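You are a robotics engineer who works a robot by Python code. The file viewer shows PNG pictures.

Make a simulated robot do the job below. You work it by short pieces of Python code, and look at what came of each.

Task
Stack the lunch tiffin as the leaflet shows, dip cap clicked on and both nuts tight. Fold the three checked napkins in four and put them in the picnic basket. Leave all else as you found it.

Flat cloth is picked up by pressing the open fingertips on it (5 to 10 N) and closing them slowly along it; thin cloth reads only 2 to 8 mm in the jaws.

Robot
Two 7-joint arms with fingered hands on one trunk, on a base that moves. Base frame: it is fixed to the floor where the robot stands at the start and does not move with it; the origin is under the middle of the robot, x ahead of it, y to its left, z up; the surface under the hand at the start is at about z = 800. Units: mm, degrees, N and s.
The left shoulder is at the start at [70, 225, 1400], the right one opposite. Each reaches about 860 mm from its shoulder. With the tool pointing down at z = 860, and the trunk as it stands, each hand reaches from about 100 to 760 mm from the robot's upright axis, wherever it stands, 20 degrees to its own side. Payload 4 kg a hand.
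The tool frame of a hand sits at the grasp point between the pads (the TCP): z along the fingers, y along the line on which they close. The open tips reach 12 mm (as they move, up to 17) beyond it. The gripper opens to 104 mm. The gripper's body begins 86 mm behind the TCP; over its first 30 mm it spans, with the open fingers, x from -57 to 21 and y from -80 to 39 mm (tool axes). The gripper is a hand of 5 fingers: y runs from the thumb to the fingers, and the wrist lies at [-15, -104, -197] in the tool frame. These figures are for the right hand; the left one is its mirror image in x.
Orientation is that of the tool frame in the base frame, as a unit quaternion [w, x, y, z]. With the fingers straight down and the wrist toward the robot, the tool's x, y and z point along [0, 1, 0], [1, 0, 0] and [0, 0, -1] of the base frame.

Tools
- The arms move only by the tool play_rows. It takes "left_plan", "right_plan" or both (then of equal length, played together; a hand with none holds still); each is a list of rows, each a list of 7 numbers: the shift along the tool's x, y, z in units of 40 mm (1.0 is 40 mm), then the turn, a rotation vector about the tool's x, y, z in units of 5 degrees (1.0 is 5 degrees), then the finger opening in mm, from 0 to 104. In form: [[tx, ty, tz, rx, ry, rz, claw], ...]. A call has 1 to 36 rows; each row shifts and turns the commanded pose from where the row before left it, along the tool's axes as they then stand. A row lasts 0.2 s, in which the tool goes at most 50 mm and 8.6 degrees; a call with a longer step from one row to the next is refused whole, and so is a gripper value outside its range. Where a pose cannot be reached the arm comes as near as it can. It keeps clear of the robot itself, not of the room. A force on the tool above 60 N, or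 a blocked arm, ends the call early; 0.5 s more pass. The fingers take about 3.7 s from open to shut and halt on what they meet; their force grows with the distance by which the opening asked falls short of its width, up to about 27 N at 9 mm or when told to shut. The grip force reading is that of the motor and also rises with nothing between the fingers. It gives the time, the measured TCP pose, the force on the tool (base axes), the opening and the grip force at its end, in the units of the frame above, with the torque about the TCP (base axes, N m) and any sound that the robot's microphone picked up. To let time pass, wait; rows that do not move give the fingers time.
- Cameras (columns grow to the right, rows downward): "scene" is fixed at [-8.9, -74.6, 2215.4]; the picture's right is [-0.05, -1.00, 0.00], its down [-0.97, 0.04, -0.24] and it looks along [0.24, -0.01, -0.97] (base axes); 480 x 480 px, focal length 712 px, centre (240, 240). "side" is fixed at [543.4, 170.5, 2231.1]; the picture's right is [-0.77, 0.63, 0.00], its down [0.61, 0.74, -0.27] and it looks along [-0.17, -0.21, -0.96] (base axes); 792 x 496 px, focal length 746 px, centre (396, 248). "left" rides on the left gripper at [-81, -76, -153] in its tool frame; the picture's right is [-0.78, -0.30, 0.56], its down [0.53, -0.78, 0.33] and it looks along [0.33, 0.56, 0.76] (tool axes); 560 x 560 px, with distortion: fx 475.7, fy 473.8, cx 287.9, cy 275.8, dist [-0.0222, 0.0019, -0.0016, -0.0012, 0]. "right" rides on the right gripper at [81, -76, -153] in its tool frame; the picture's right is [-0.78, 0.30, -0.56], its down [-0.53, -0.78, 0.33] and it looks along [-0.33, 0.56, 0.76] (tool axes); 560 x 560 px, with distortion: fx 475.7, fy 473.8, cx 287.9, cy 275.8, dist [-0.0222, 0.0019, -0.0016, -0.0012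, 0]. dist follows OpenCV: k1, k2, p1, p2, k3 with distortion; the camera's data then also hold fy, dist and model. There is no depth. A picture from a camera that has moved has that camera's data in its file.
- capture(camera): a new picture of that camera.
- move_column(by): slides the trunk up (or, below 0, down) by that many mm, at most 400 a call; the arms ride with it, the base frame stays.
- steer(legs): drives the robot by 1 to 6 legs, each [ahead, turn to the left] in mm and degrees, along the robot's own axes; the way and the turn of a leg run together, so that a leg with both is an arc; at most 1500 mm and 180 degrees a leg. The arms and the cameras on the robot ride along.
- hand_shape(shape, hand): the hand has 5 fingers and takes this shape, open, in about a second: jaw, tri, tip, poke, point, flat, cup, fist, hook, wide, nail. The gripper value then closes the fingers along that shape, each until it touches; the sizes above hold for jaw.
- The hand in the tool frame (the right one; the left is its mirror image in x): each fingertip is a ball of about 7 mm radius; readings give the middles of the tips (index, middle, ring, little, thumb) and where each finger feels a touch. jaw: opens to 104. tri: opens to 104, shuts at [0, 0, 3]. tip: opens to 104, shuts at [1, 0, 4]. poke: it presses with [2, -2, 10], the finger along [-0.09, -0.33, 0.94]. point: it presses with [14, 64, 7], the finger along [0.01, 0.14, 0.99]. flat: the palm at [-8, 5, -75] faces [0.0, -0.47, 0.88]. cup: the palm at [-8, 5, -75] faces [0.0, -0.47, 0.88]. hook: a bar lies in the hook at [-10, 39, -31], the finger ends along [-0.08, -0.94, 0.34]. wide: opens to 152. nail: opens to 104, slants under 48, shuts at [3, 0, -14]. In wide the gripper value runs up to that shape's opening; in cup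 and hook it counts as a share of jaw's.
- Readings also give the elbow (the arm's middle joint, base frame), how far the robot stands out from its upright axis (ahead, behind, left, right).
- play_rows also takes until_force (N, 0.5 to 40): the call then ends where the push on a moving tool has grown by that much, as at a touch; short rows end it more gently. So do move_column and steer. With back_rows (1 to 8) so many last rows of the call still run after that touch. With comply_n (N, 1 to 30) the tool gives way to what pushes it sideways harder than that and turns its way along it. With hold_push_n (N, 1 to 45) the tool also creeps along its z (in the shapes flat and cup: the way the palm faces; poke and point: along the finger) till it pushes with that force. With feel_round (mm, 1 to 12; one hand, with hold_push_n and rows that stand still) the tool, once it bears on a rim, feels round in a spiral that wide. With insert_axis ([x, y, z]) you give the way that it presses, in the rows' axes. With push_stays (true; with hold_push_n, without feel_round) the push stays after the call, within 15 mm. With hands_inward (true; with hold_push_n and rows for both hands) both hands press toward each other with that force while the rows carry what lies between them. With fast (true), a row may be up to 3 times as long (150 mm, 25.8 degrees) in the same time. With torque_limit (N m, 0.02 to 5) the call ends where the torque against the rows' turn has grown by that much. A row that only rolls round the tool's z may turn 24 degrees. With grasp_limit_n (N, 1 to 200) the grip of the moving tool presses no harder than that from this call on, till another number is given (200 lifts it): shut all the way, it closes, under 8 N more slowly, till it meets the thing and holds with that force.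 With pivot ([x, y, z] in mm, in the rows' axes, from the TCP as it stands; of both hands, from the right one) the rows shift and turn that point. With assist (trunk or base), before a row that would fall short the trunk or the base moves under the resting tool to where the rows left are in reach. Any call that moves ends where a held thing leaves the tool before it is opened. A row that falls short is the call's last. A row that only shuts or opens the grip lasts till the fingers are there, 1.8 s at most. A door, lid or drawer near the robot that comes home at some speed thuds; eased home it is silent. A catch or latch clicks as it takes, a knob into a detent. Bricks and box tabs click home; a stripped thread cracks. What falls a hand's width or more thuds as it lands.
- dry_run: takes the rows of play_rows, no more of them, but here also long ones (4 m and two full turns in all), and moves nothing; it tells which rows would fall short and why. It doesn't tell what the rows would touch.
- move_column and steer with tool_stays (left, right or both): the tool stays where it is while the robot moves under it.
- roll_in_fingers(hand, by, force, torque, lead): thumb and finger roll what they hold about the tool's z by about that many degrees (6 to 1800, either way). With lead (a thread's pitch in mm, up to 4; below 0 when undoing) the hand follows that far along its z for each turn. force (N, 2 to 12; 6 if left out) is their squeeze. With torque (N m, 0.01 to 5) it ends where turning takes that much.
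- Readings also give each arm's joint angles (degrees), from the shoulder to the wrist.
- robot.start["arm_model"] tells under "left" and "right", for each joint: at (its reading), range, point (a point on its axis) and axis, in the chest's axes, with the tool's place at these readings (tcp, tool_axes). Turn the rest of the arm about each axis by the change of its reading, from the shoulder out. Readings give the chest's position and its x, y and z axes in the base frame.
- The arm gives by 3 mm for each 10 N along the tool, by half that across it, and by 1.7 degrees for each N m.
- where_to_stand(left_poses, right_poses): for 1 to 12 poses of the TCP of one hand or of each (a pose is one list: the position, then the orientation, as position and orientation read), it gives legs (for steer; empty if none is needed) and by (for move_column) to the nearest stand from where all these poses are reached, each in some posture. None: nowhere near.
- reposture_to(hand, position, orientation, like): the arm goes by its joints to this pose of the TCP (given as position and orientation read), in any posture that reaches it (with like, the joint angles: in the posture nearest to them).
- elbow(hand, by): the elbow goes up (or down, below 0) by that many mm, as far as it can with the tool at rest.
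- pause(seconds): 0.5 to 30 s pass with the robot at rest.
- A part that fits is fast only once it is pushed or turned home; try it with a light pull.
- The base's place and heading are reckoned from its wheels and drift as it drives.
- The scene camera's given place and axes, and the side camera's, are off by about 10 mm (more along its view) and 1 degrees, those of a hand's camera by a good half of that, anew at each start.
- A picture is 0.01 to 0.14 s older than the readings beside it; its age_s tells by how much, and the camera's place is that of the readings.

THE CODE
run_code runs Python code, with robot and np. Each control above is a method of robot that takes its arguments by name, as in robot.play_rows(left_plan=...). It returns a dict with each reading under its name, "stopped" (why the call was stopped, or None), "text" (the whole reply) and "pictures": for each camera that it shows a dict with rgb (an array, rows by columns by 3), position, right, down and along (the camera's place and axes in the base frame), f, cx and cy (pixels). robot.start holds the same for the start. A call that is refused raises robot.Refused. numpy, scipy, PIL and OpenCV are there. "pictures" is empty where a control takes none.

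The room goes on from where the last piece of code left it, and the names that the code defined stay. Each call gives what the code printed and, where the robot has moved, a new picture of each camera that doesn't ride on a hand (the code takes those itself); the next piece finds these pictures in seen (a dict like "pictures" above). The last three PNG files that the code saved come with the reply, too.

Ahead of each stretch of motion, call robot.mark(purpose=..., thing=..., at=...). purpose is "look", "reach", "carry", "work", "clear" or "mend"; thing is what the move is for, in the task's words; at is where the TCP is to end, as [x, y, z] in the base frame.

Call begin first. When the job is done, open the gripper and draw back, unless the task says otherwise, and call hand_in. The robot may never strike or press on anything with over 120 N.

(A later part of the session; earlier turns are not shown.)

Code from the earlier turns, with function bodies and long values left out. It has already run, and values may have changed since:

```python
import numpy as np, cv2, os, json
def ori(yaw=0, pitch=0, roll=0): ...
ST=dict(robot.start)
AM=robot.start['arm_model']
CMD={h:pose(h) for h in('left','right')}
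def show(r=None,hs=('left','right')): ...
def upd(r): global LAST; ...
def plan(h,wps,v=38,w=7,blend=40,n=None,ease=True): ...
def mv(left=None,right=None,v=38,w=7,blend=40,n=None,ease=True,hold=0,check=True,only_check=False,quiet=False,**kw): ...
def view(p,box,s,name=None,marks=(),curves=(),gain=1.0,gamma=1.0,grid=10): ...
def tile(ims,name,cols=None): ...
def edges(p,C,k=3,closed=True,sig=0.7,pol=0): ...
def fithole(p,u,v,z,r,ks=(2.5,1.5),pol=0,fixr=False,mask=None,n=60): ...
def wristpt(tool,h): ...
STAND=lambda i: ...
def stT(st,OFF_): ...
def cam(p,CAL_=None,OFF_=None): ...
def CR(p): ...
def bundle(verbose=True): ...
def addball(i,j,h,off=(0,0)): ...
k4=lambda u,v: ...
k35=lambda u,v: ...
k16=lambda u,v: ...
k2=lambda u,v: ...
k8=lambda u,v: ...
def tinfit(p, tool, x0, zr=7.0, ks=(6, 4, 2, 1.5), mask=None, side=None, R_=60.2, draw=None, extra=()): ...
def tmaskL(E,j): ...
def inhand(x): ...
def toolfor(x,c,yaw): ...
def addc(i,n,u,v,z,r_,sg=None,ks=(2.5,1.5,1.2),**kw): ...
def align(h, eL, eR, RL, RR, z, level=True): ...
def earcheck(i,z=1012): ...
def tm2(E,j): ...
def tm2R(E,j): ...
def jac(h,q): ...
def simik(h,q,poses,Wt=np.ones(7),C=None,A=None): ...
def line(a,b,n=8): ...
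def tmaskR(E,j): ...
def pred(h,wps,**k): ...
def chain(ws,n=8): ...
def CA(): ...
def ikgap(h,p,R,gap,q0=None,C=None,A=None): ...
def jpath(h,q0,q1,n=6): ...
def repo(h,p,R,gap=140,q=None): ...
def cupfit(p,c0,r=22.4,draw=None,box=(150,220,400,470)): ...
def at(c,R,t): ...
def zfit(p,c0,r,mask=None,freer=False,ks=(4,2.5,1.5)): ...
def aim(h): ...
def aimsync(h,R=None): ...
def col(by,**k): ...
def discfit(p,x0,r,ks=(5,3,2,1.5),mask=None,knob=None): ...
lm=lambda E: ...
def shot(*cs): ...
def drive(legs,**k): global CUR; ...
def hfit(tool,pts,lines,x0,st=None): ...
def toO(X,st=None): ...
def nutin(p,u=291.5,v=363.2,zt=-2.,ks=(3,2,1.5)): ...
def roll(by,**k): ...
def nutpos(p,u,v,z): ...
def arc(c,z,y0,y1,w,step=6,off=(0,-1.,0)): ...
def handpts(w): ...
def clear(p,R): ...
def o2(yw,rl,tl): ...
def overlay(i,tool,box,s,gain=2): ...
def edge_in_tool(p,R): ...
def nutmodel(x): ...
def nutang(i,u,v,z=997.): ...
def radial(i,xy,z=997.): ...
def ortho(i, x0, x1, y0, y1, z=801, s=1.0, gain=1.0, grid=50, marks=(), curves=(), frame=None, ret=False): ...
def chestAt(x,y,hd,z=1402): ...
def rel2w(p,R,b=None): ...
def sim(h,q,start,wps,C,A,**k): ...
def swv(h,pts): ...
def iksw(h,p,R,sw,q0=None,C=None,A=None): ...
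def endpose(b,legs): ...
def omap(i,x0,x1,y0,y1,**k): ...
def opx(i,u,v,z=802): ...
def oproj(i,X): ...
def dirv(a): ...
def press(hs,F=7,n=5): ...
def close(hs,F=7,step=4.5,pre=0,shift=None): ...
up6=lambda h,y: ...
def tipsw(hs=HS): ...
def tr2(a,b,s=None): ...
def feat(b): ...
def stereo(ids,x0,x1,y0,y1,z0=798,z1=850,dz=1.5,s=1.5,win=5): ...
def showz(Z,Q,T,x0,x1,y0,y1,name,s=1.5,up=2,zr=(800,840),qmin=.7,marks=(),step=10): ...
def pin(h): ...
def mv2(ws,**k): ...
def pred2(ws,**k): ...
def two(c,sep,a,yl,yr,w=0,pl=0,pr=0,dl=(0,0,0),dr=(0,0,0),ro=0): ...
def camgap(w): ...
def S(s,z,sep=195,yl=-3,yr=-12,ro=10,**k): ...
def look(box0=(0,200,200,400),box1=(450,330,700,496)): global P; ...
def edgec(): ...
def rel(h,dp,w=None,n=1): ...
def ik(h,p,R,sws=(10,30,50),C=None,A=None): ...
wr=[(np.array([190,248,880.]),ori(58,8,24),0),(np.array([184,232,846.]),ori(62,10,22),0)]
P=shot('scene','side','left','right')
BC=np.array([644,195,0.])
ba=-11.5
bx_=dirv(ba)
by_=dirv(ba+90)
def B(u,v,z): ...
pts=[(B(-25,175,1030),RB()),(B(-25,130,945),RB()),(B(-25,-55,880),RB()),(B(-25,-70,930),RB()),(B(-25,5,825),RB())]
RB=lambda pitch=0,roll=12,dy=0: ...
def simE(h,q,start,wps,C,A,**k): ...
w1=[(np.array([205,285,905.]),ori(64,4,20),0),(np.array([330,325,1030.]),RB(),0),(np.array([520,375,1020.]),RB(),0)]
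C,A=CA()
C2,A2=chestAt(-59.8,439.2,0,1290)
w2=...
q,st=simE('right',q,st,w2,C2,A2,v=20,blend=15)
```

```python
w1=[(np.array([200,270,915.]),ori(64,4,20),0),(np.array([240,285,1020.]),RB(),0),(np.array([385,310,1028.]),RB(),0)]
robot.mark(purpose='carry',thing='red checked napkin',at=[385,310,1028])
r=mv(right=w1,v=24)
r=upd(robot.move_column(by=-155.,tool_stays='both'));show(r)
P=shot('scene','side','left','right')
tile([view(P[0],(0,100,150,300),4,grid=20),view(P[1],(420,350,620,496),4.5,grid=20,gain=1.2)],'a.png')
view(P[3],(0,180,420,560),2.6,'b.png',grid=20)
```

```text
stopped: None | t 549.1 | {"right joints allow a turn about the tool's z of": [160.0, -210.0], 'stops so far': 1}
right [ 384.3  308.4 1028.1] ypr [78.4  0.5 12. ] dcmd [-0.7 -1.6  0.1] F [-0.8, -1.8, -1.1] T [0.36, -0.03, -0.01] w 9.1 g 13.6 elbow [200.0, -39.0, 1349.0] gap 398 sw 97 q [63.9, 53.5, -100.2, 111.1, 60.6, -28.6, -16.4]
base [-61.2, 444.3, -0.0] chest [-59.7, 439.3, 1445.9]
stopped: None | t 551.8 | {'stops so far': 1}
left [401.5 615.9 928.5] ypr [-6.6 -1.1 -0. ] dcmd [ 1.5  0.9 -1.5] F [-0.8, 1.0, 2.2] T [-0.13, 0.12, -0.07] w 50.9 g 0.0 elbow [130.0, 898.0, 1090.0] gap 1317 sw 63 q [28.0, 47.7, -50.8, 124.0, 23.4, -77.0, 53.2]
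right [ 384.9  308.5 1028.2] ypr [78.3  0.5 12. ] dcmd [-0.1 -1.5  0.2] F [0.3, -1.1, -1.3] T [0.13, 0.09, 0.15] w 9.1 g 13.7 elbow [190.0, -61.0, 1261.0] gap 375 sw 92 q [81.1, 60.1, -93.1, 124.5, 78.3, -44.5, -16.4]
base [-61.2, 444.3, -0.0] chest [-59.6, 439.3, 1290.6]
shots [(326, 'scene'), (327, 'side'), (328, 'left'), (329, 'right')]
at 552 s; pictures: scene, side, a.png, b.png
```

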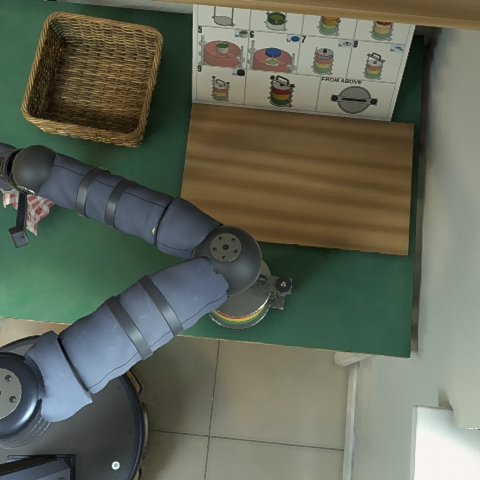

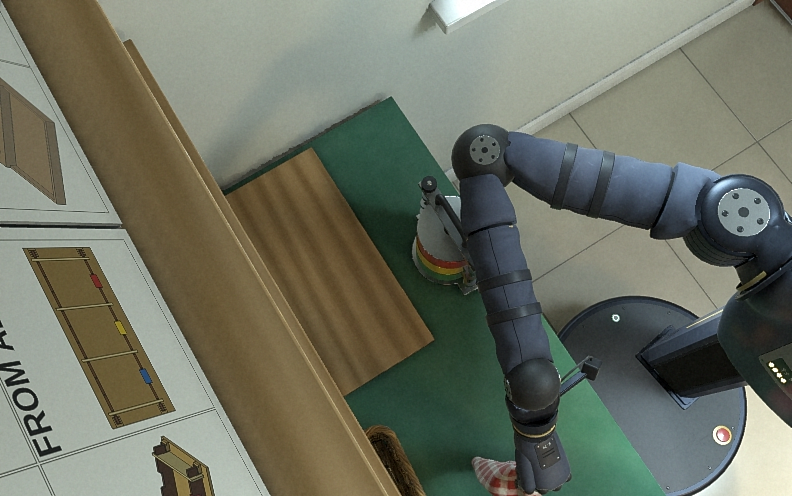

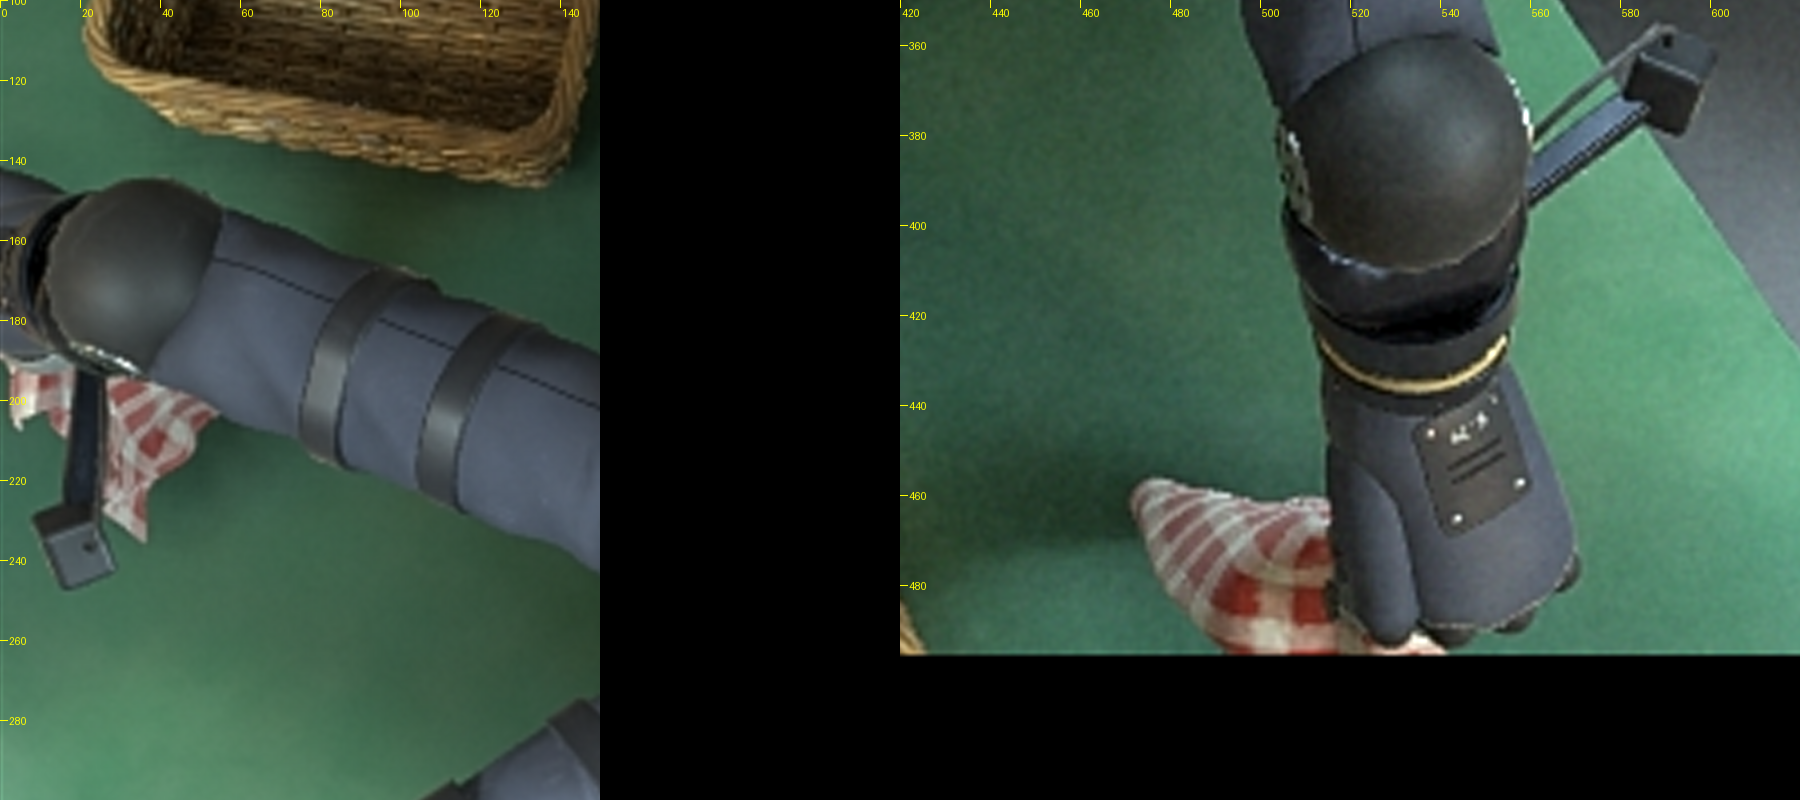

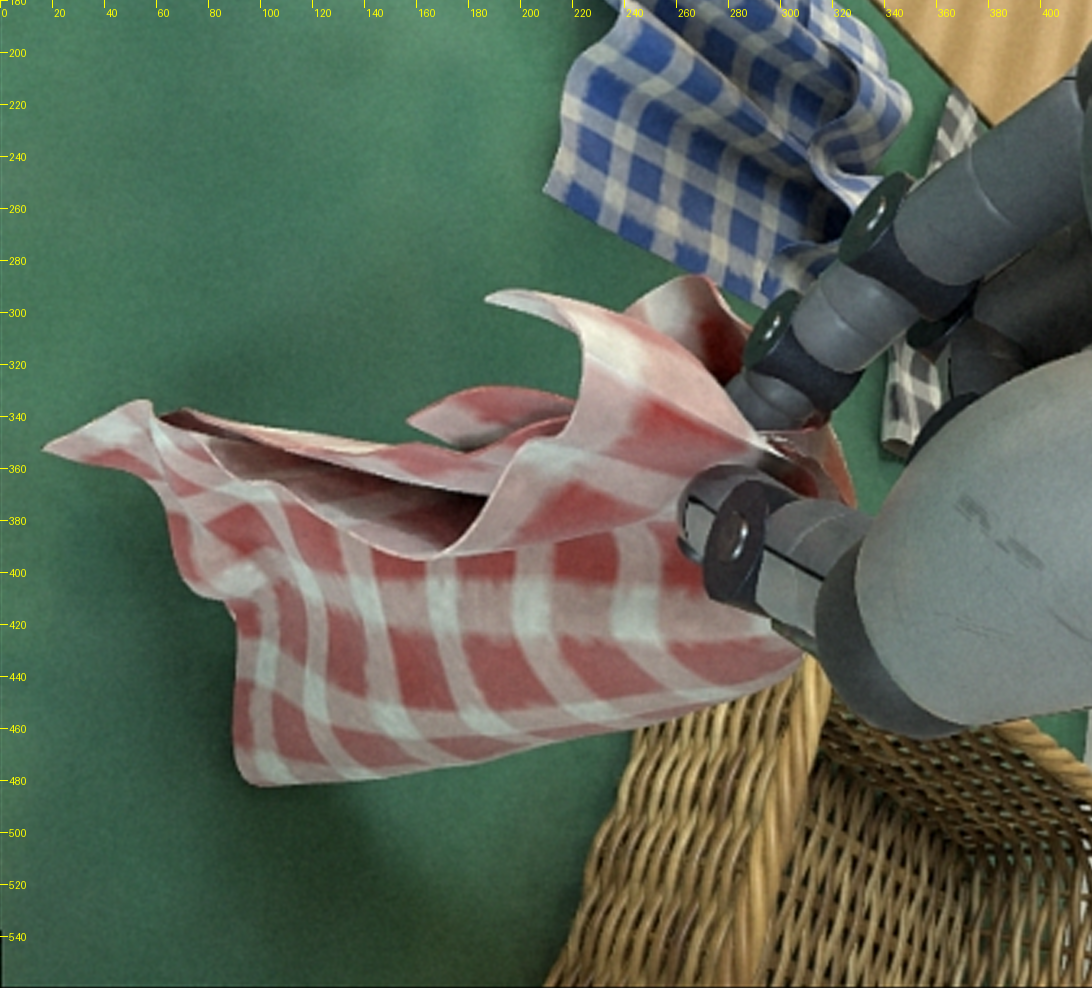

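```python
print(aim('right'),aim('left'))
w2=[(np.array([470,410,1030.]),RB(),0),(B(-32,215,1020),RB(),0),(B(-32,110,990),RB(),0),(B(-32,10,905),RB(),0)]
C,A=CA();q,st=simE('right',ST['right_joint angles'],CMD['right'],w2,C,A,v=20)
robot.mark(purpose='carry',thing='red checked napkin',at=[float(x) for x in w2[-1][0]])
r=mv(right=w2,v=20,blend=35)
def lookB(z=812):
    global P
    P=shot('scene','right')
    tile([view(P[0],(0,0,180,170),5,grid=20,gain=1.2),view(P[1],(0,0,560,560),1.5,grid=50)],'a.png')
    fl=[[B(u,v,0) for u,v in((-95,-95),(-95,95),(95,95),(95,-95),(-95,-95))]]
    tile([omap(p,510,790,60,360,z=z,s=2.8,grid=20,curves=fl,gain=1.2) for p in P],'b.png')
lookB()
```

```text
[-0.8  0.4 -0.6] [-0.4 -0.1 -0.8]
right margin [88. 38. 54. 21. 54. 61. 90.] elbows [[202.0, -53.0, 1261.0], [246.0, -15.0, 1257.0], [281.0, 28.0, 1254.0], [300.0, 61.0, 1250.0], [316.0, 97.0, 1243.0], [330.0, 146.0, 1236.0], [320.0, 117.0, 1226.0], [303.0, 81.0, 1214.0], [288.0, 61.0, 1196.0], [276.0, 50.0, 1180.0]] [ 274.   50. 1178.]
stopped: None | t 558.0 | {"right joints allow a turn about the tool's z of": [30.0, -30.0], 'stops so far': 1}
right [614.3 210.7 904.1] ypr [78.3  0.7 12.1] dcmd [-0.3 -0.5 -0.9] F [-0.4, 2.9, -0.2] T [-0.31, 0.06, -0.19] w 9.1 g 14.1 elbow [272.0, 48.0, 1176.0] gap 493 sw 82 q [65.5, 33.7, -76.5, 50.1, 109.9, -53.4, -82.1]
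base [-61.2, 444.3, -0.0] chest [-59.7, 439.3, 1289.8]
shots [(330, 'scene'), (331, 'right')]
at 558 s; pictures: scene, side, a.png, b.png
```

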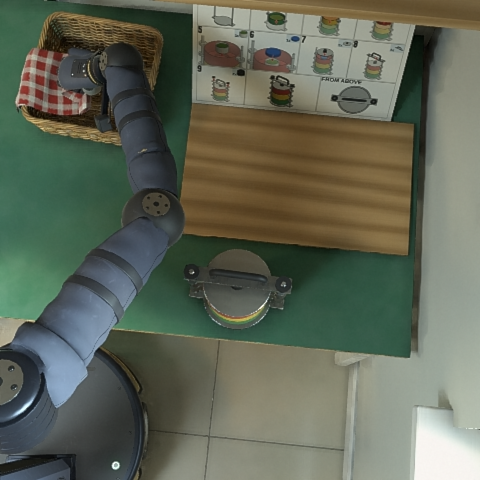

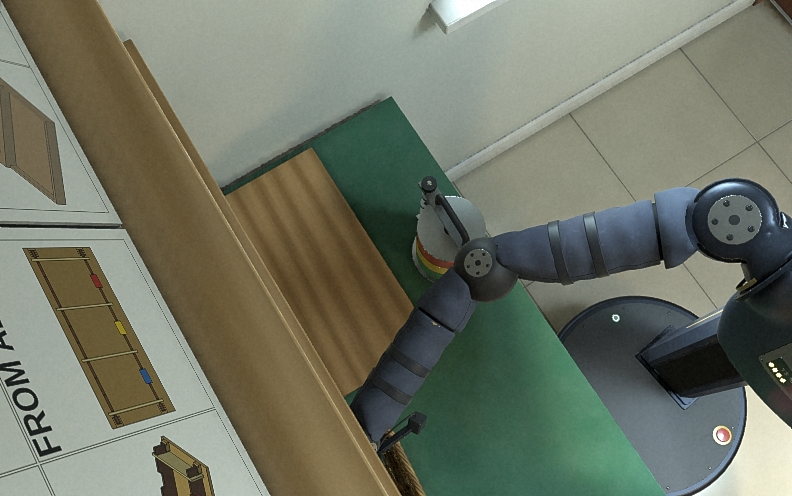

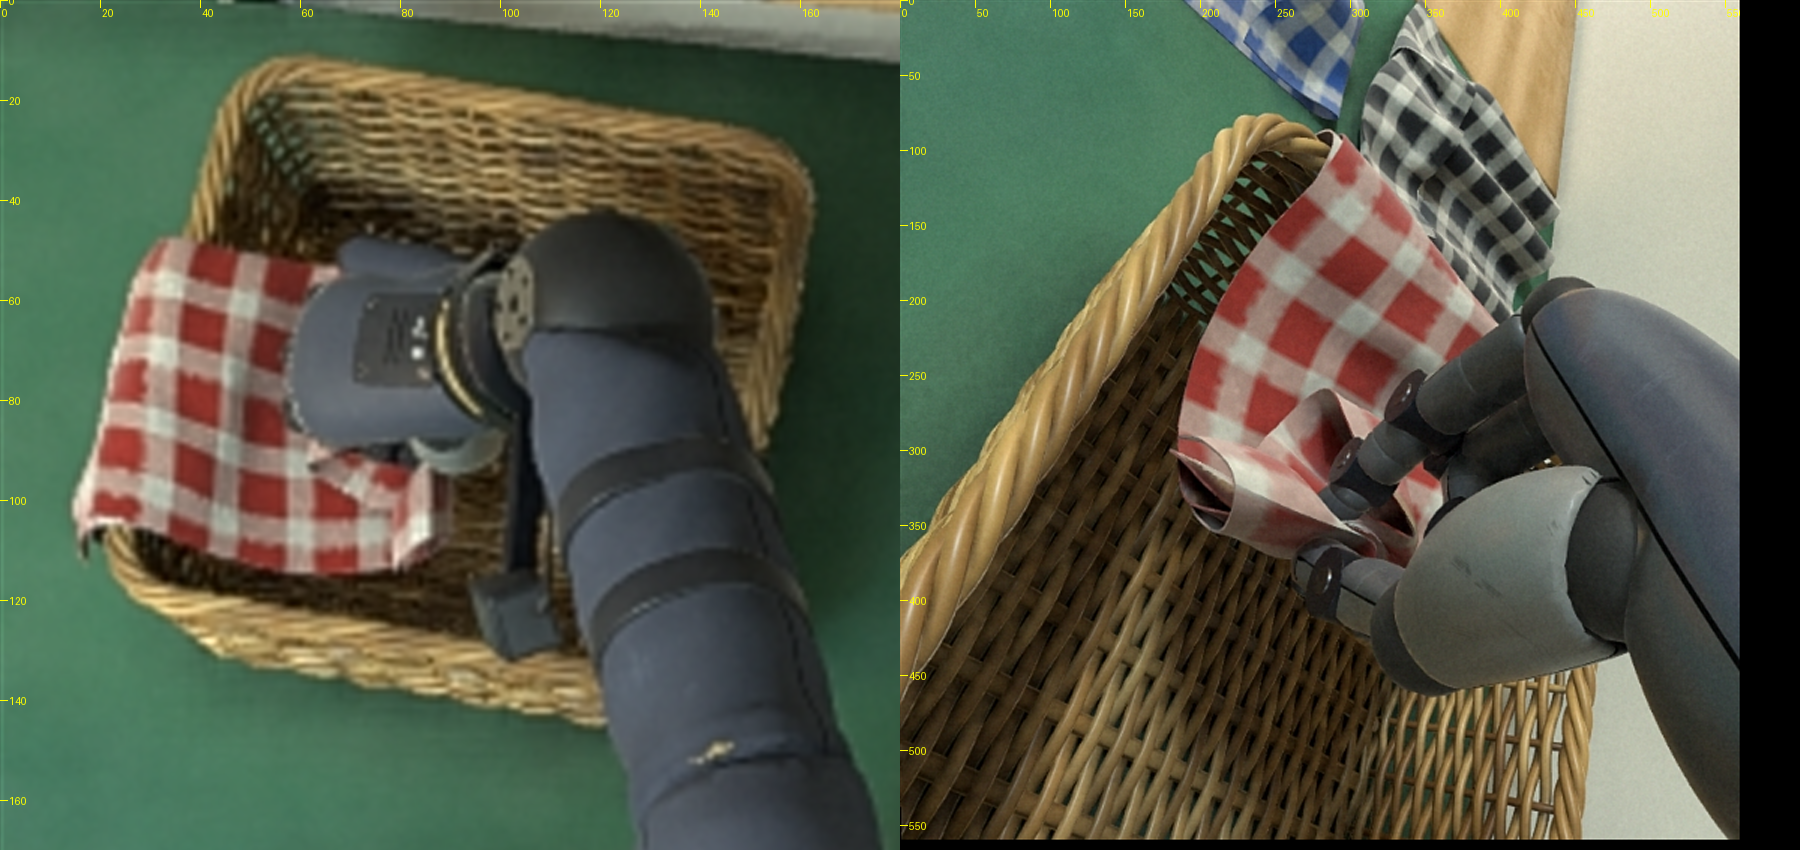

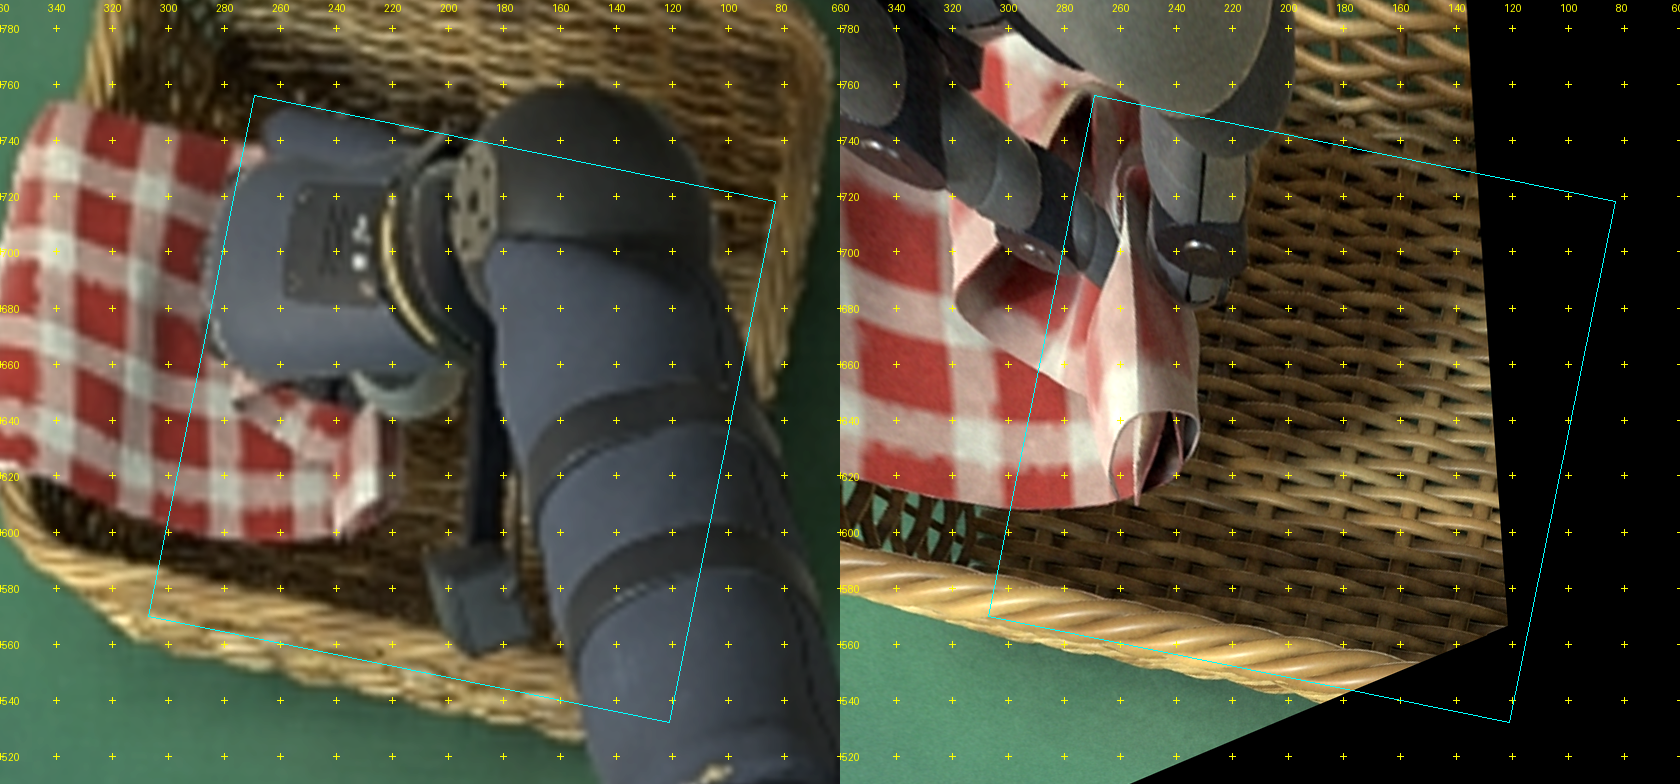

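```python
for uv in((22,104),(36,47)): 
    X=opx(P[0],*uv,905);print(((X-BC)@bx_).round(0),((X-BC)@by_).round(0))
w3=[(B(-20,-72,912),RB(-4),0)]
robot.mark(purpose='carry',thing='red checked napkin',at=[float(x) for x in w3[-1][0]])
r=mv(right=w3,v=14)
lookB()
```

```text
-88.0 121.0
36.0 122.0
stopped: None | t 560.1 | {"right joints allow a turn about the tool's z of": [30.0, -20.0], 'stops so far': 1}
right [609.8 127.9 910.4] ypr [78.6 -3.5 12. ] dcmd [-0.2 -0.5 -1.6] F [1.3, 1.3, -1.2] T [-0.11, 0.19, -0.04] w 9.1 g 14.1 elbow [263.0, 28.0, 1188.0] gap 472 sw 84 q [67.0, 37.9, -76.5, 45.2, 111.0, -59.0, -88.6]
base [-61.2, 444.3, -0.0] chest [-59.6, 439.5, 1290.2]
shots [(332, 'scene'), (333, 'right')]
at 560 s; pictures: scene, side, a.png, b.png
```

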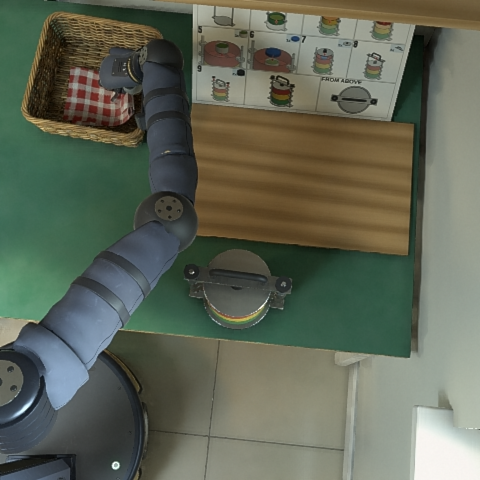

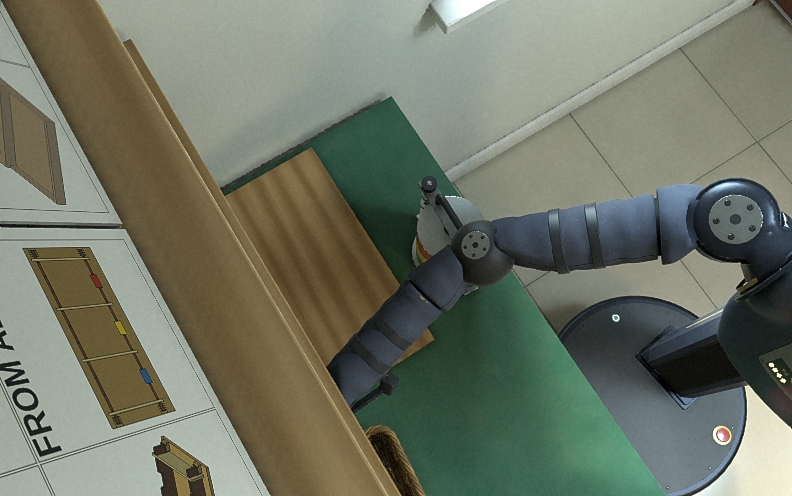

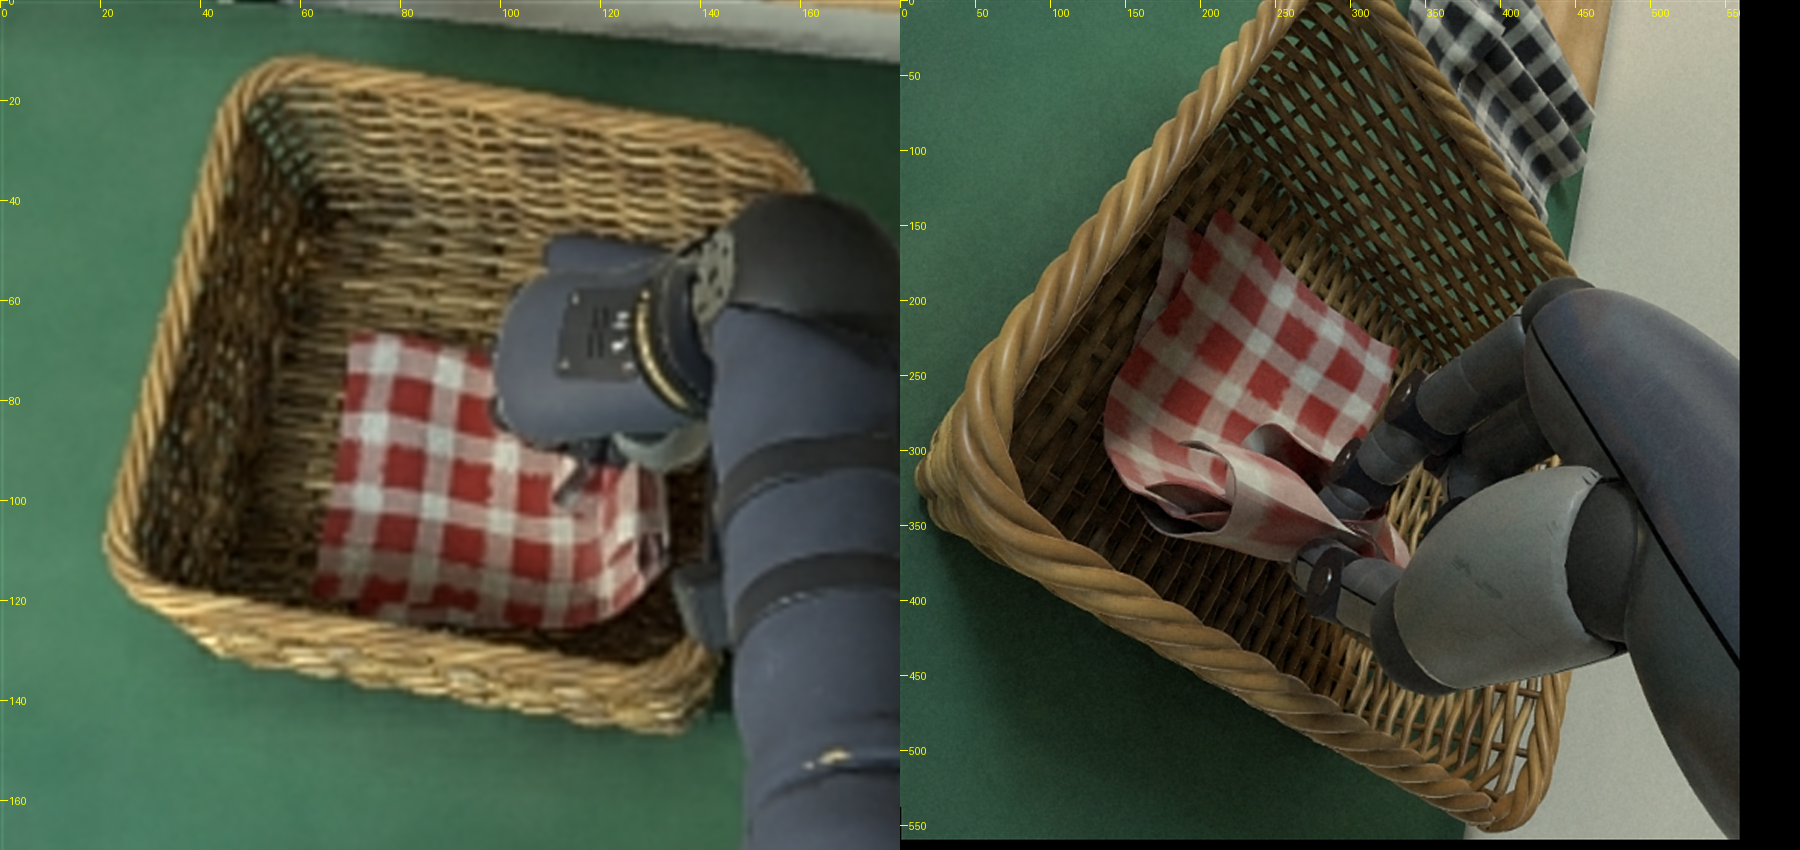

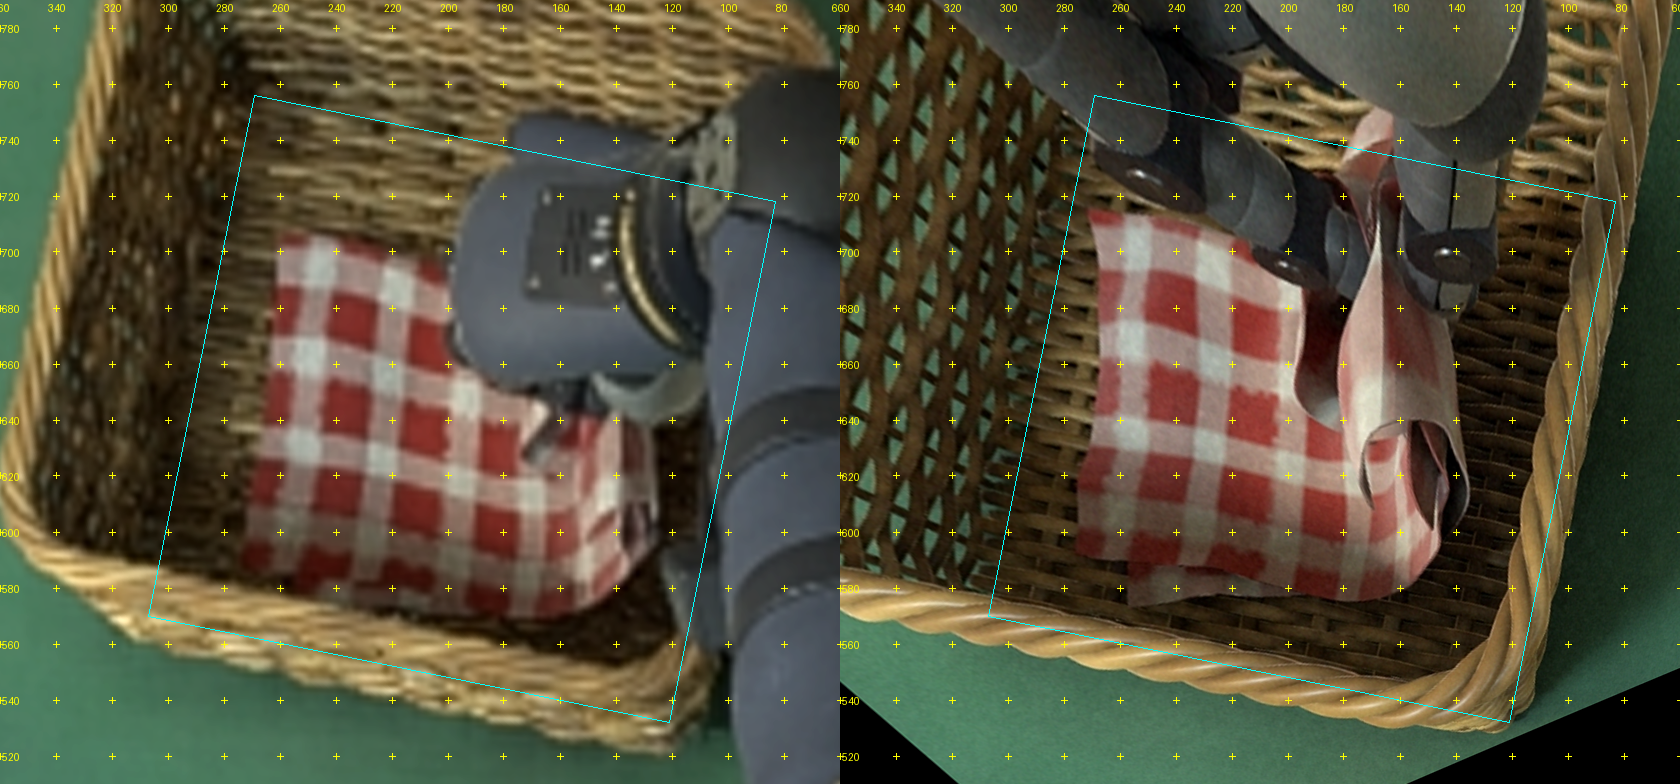

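```python
CMD['right']=(CMD['right'][0]+[0,0,-1.],CMD['right'][1])
w4=[(B(-24,-58,880),RB(-8),0),(B(-28,-22,880),RB(-2,14,6),0),(B(-30,14,862),RB(6,14,10),0)]
C,A=CA();q,st=simE('right',ST['right_joint angles'],CMD['right'],w4,C,A,v=12,blend=8)
robot.mark(purpose='work',thing='red checked napkin',at=[float(x) for x in w4[-1][0]])
r=mv(right=w4,v=12,blend=8)
lookB(822)
```

```text
right margin [103.  45.  68.  20.  45.  50.  59.] elbows [[265.0, 30.0, 1187.0], [270.0, 44.0, 1178.0], [275.0, 60.0, 1166.0], [290.0, 103.0, 1154.0]] [ 294.  112. 1154.]
stopped: None | t 562.8 | {"right joints allow a turn about the tool's z of": [50.0, 0.0], 'stops so far': 1}
right [616.2 215.1 862.4] ypr [88.2  6.5 14. ] dcmd [-1.2  0.4  0.4] F [0.3, 1.2, -0.9] T [-0.03, 0.03, -0.08] w 9.1 g 13.8 elbow [291.0, 107.0, 1151.0] gap 554 sw 73 q [62.2, 22.2, -67.1, 24.0, 117.4, -65.4, -112.4]
base [-61.2, 444.3, -0.0] chest [-59.7, 439.3, 1290.2]
shots [(334, 'scene'), (335, 'right')]
at 563 s; pictures: scene, side, a.png, b.png
```

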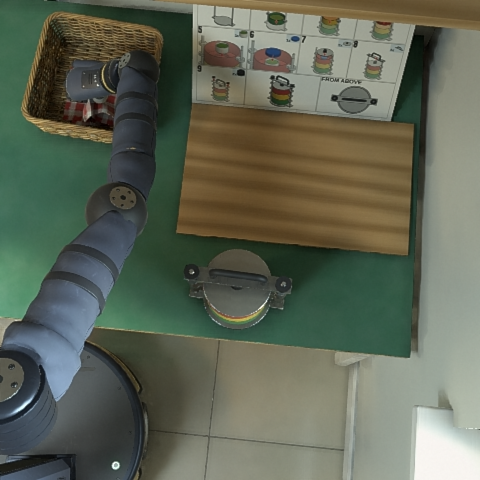

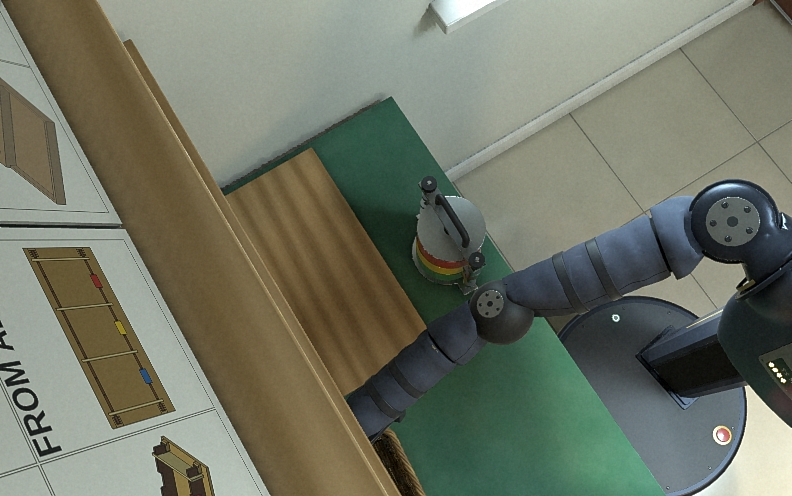

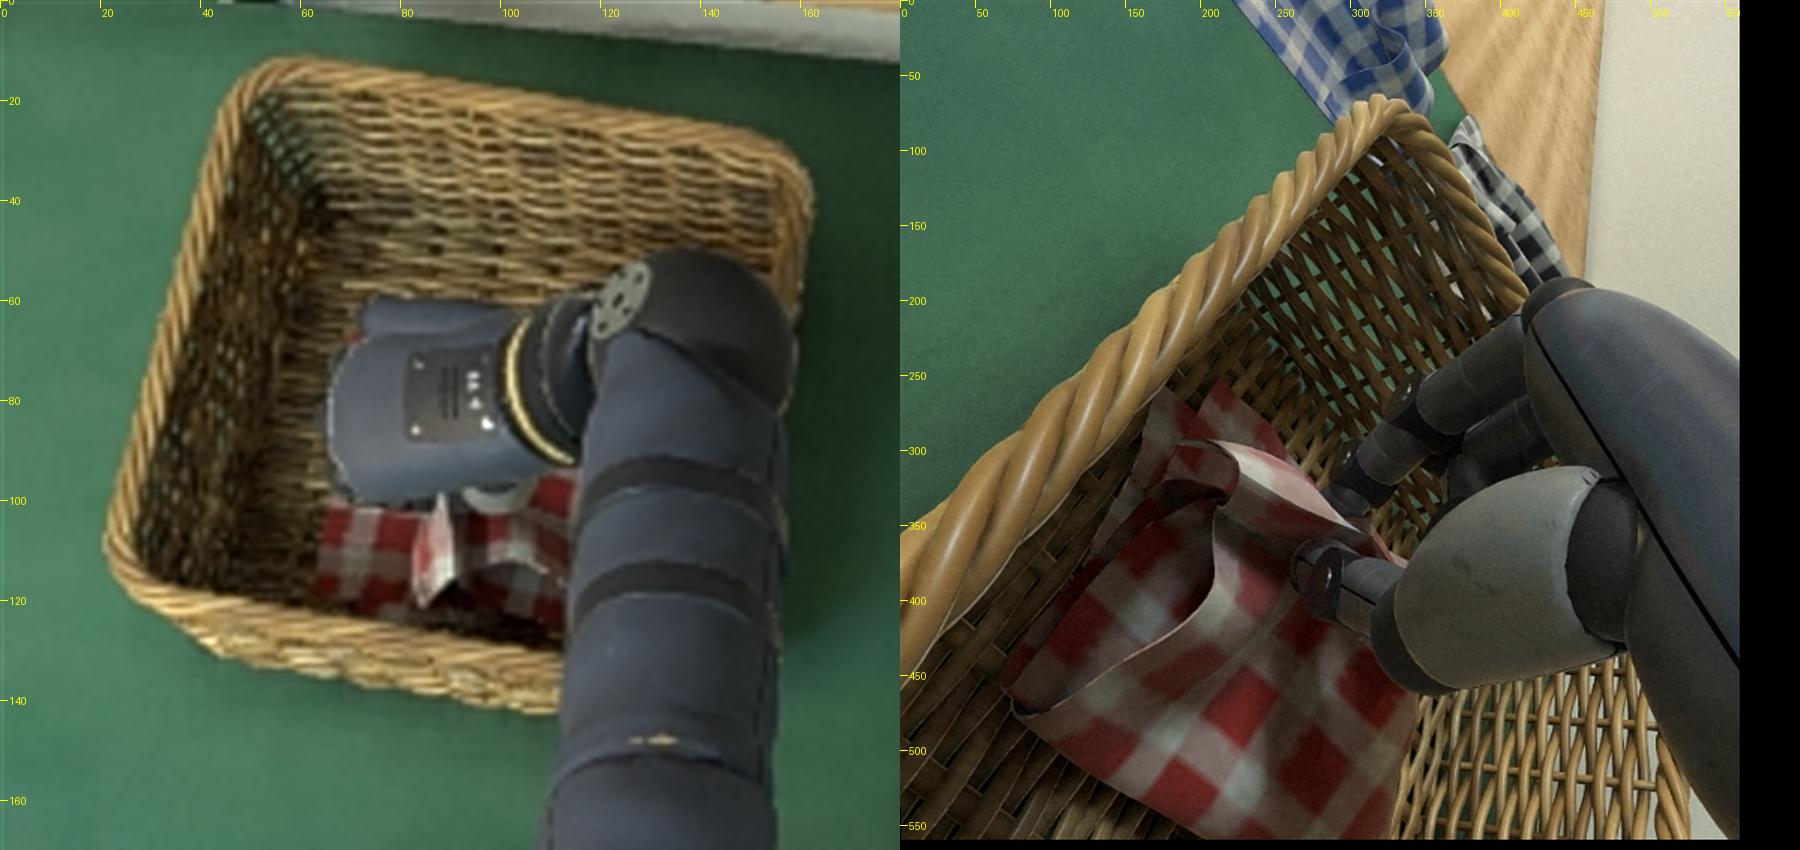

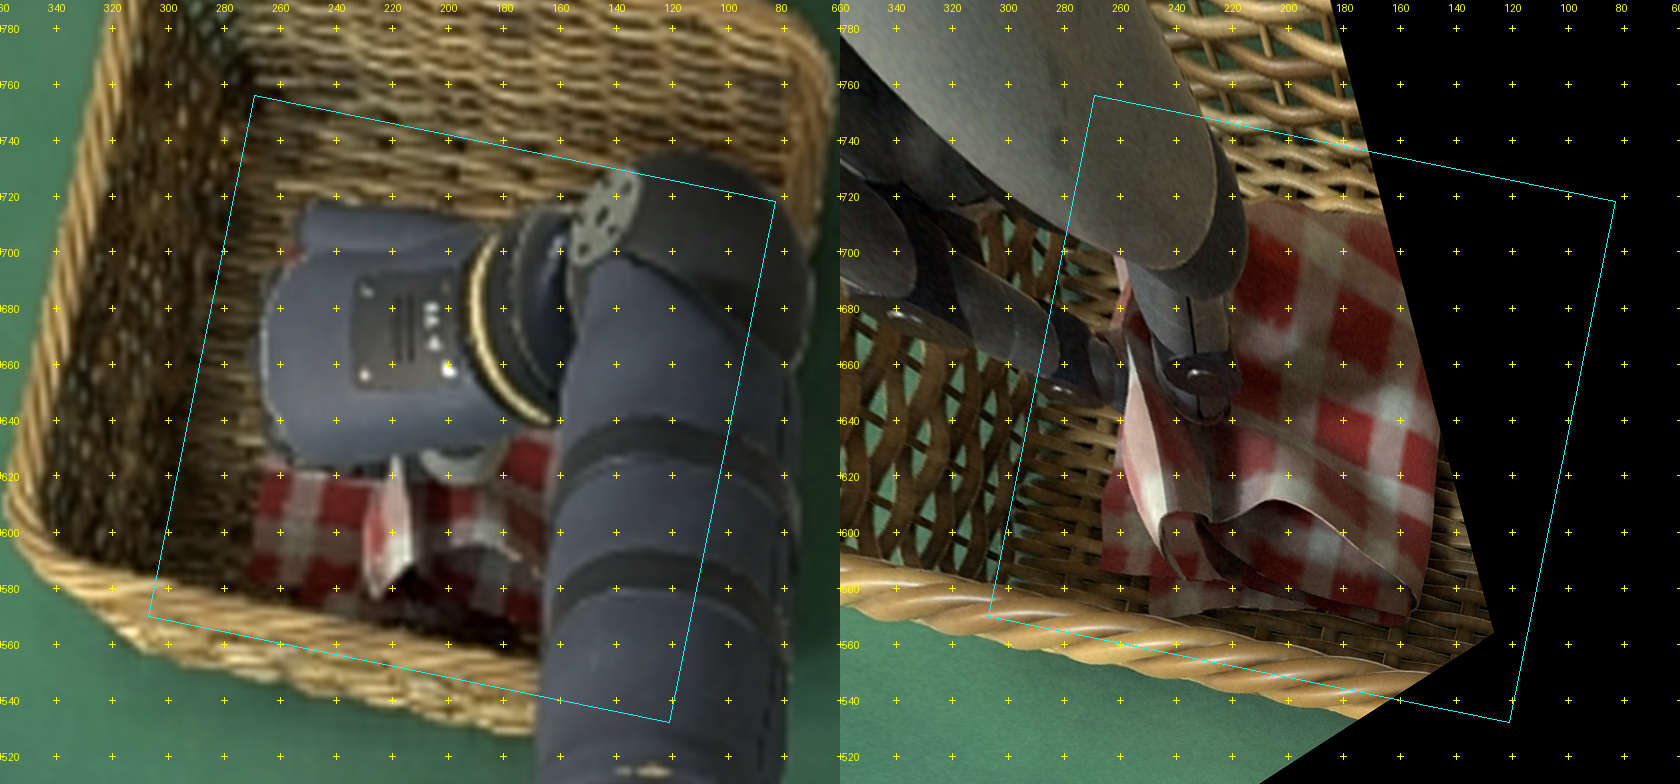

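```python
w5=[(B(-30,14,838),RB(6,17,6),0)]
C,A=CA();q,st=simE('right',ST['right_joint angles'],CMD['right'],w5,C,A,v=8)
robot.mark(purpose='work',thing='red checked napkin',at=[float(x) for x in w5[-1][0]])
r=mv(right=w5,v=8)
lookB(818)
```

```text
right margin [108.  45.  80.  22.  47.  50.  59.] elbows [[291.0, 109.0, 1150.0], [279.0, 98.0, 1137.0]] [ 278.   97. 1135.]
stopped: None | t 564.2 | {"right joints allow a turn about the tool's z of": [40.0, -10.0], 'stops so far': 1}
right [617.6 214.7 839.1] ypr [84.5  6.5 17.3] dcmd [0.2 0.  1.1] F [0.3, -0.5, -1.5] T [0.12, 0.05, -0.02] w 9.1 g 14.1 elbow [276.0, 95.0, 1134.0] gap 540 sw 73 q [58.0, 24.3, -65.5, 29.6, 116.9, -57.5, -111.7]
base [-61.2, 444.3, -0.0] chest [-59.9, 439.1, 1290.2]
shots [(336, 'scene'), (337, 'right')]
at 564 s; pictures: scene, side, a.png, b.png
```

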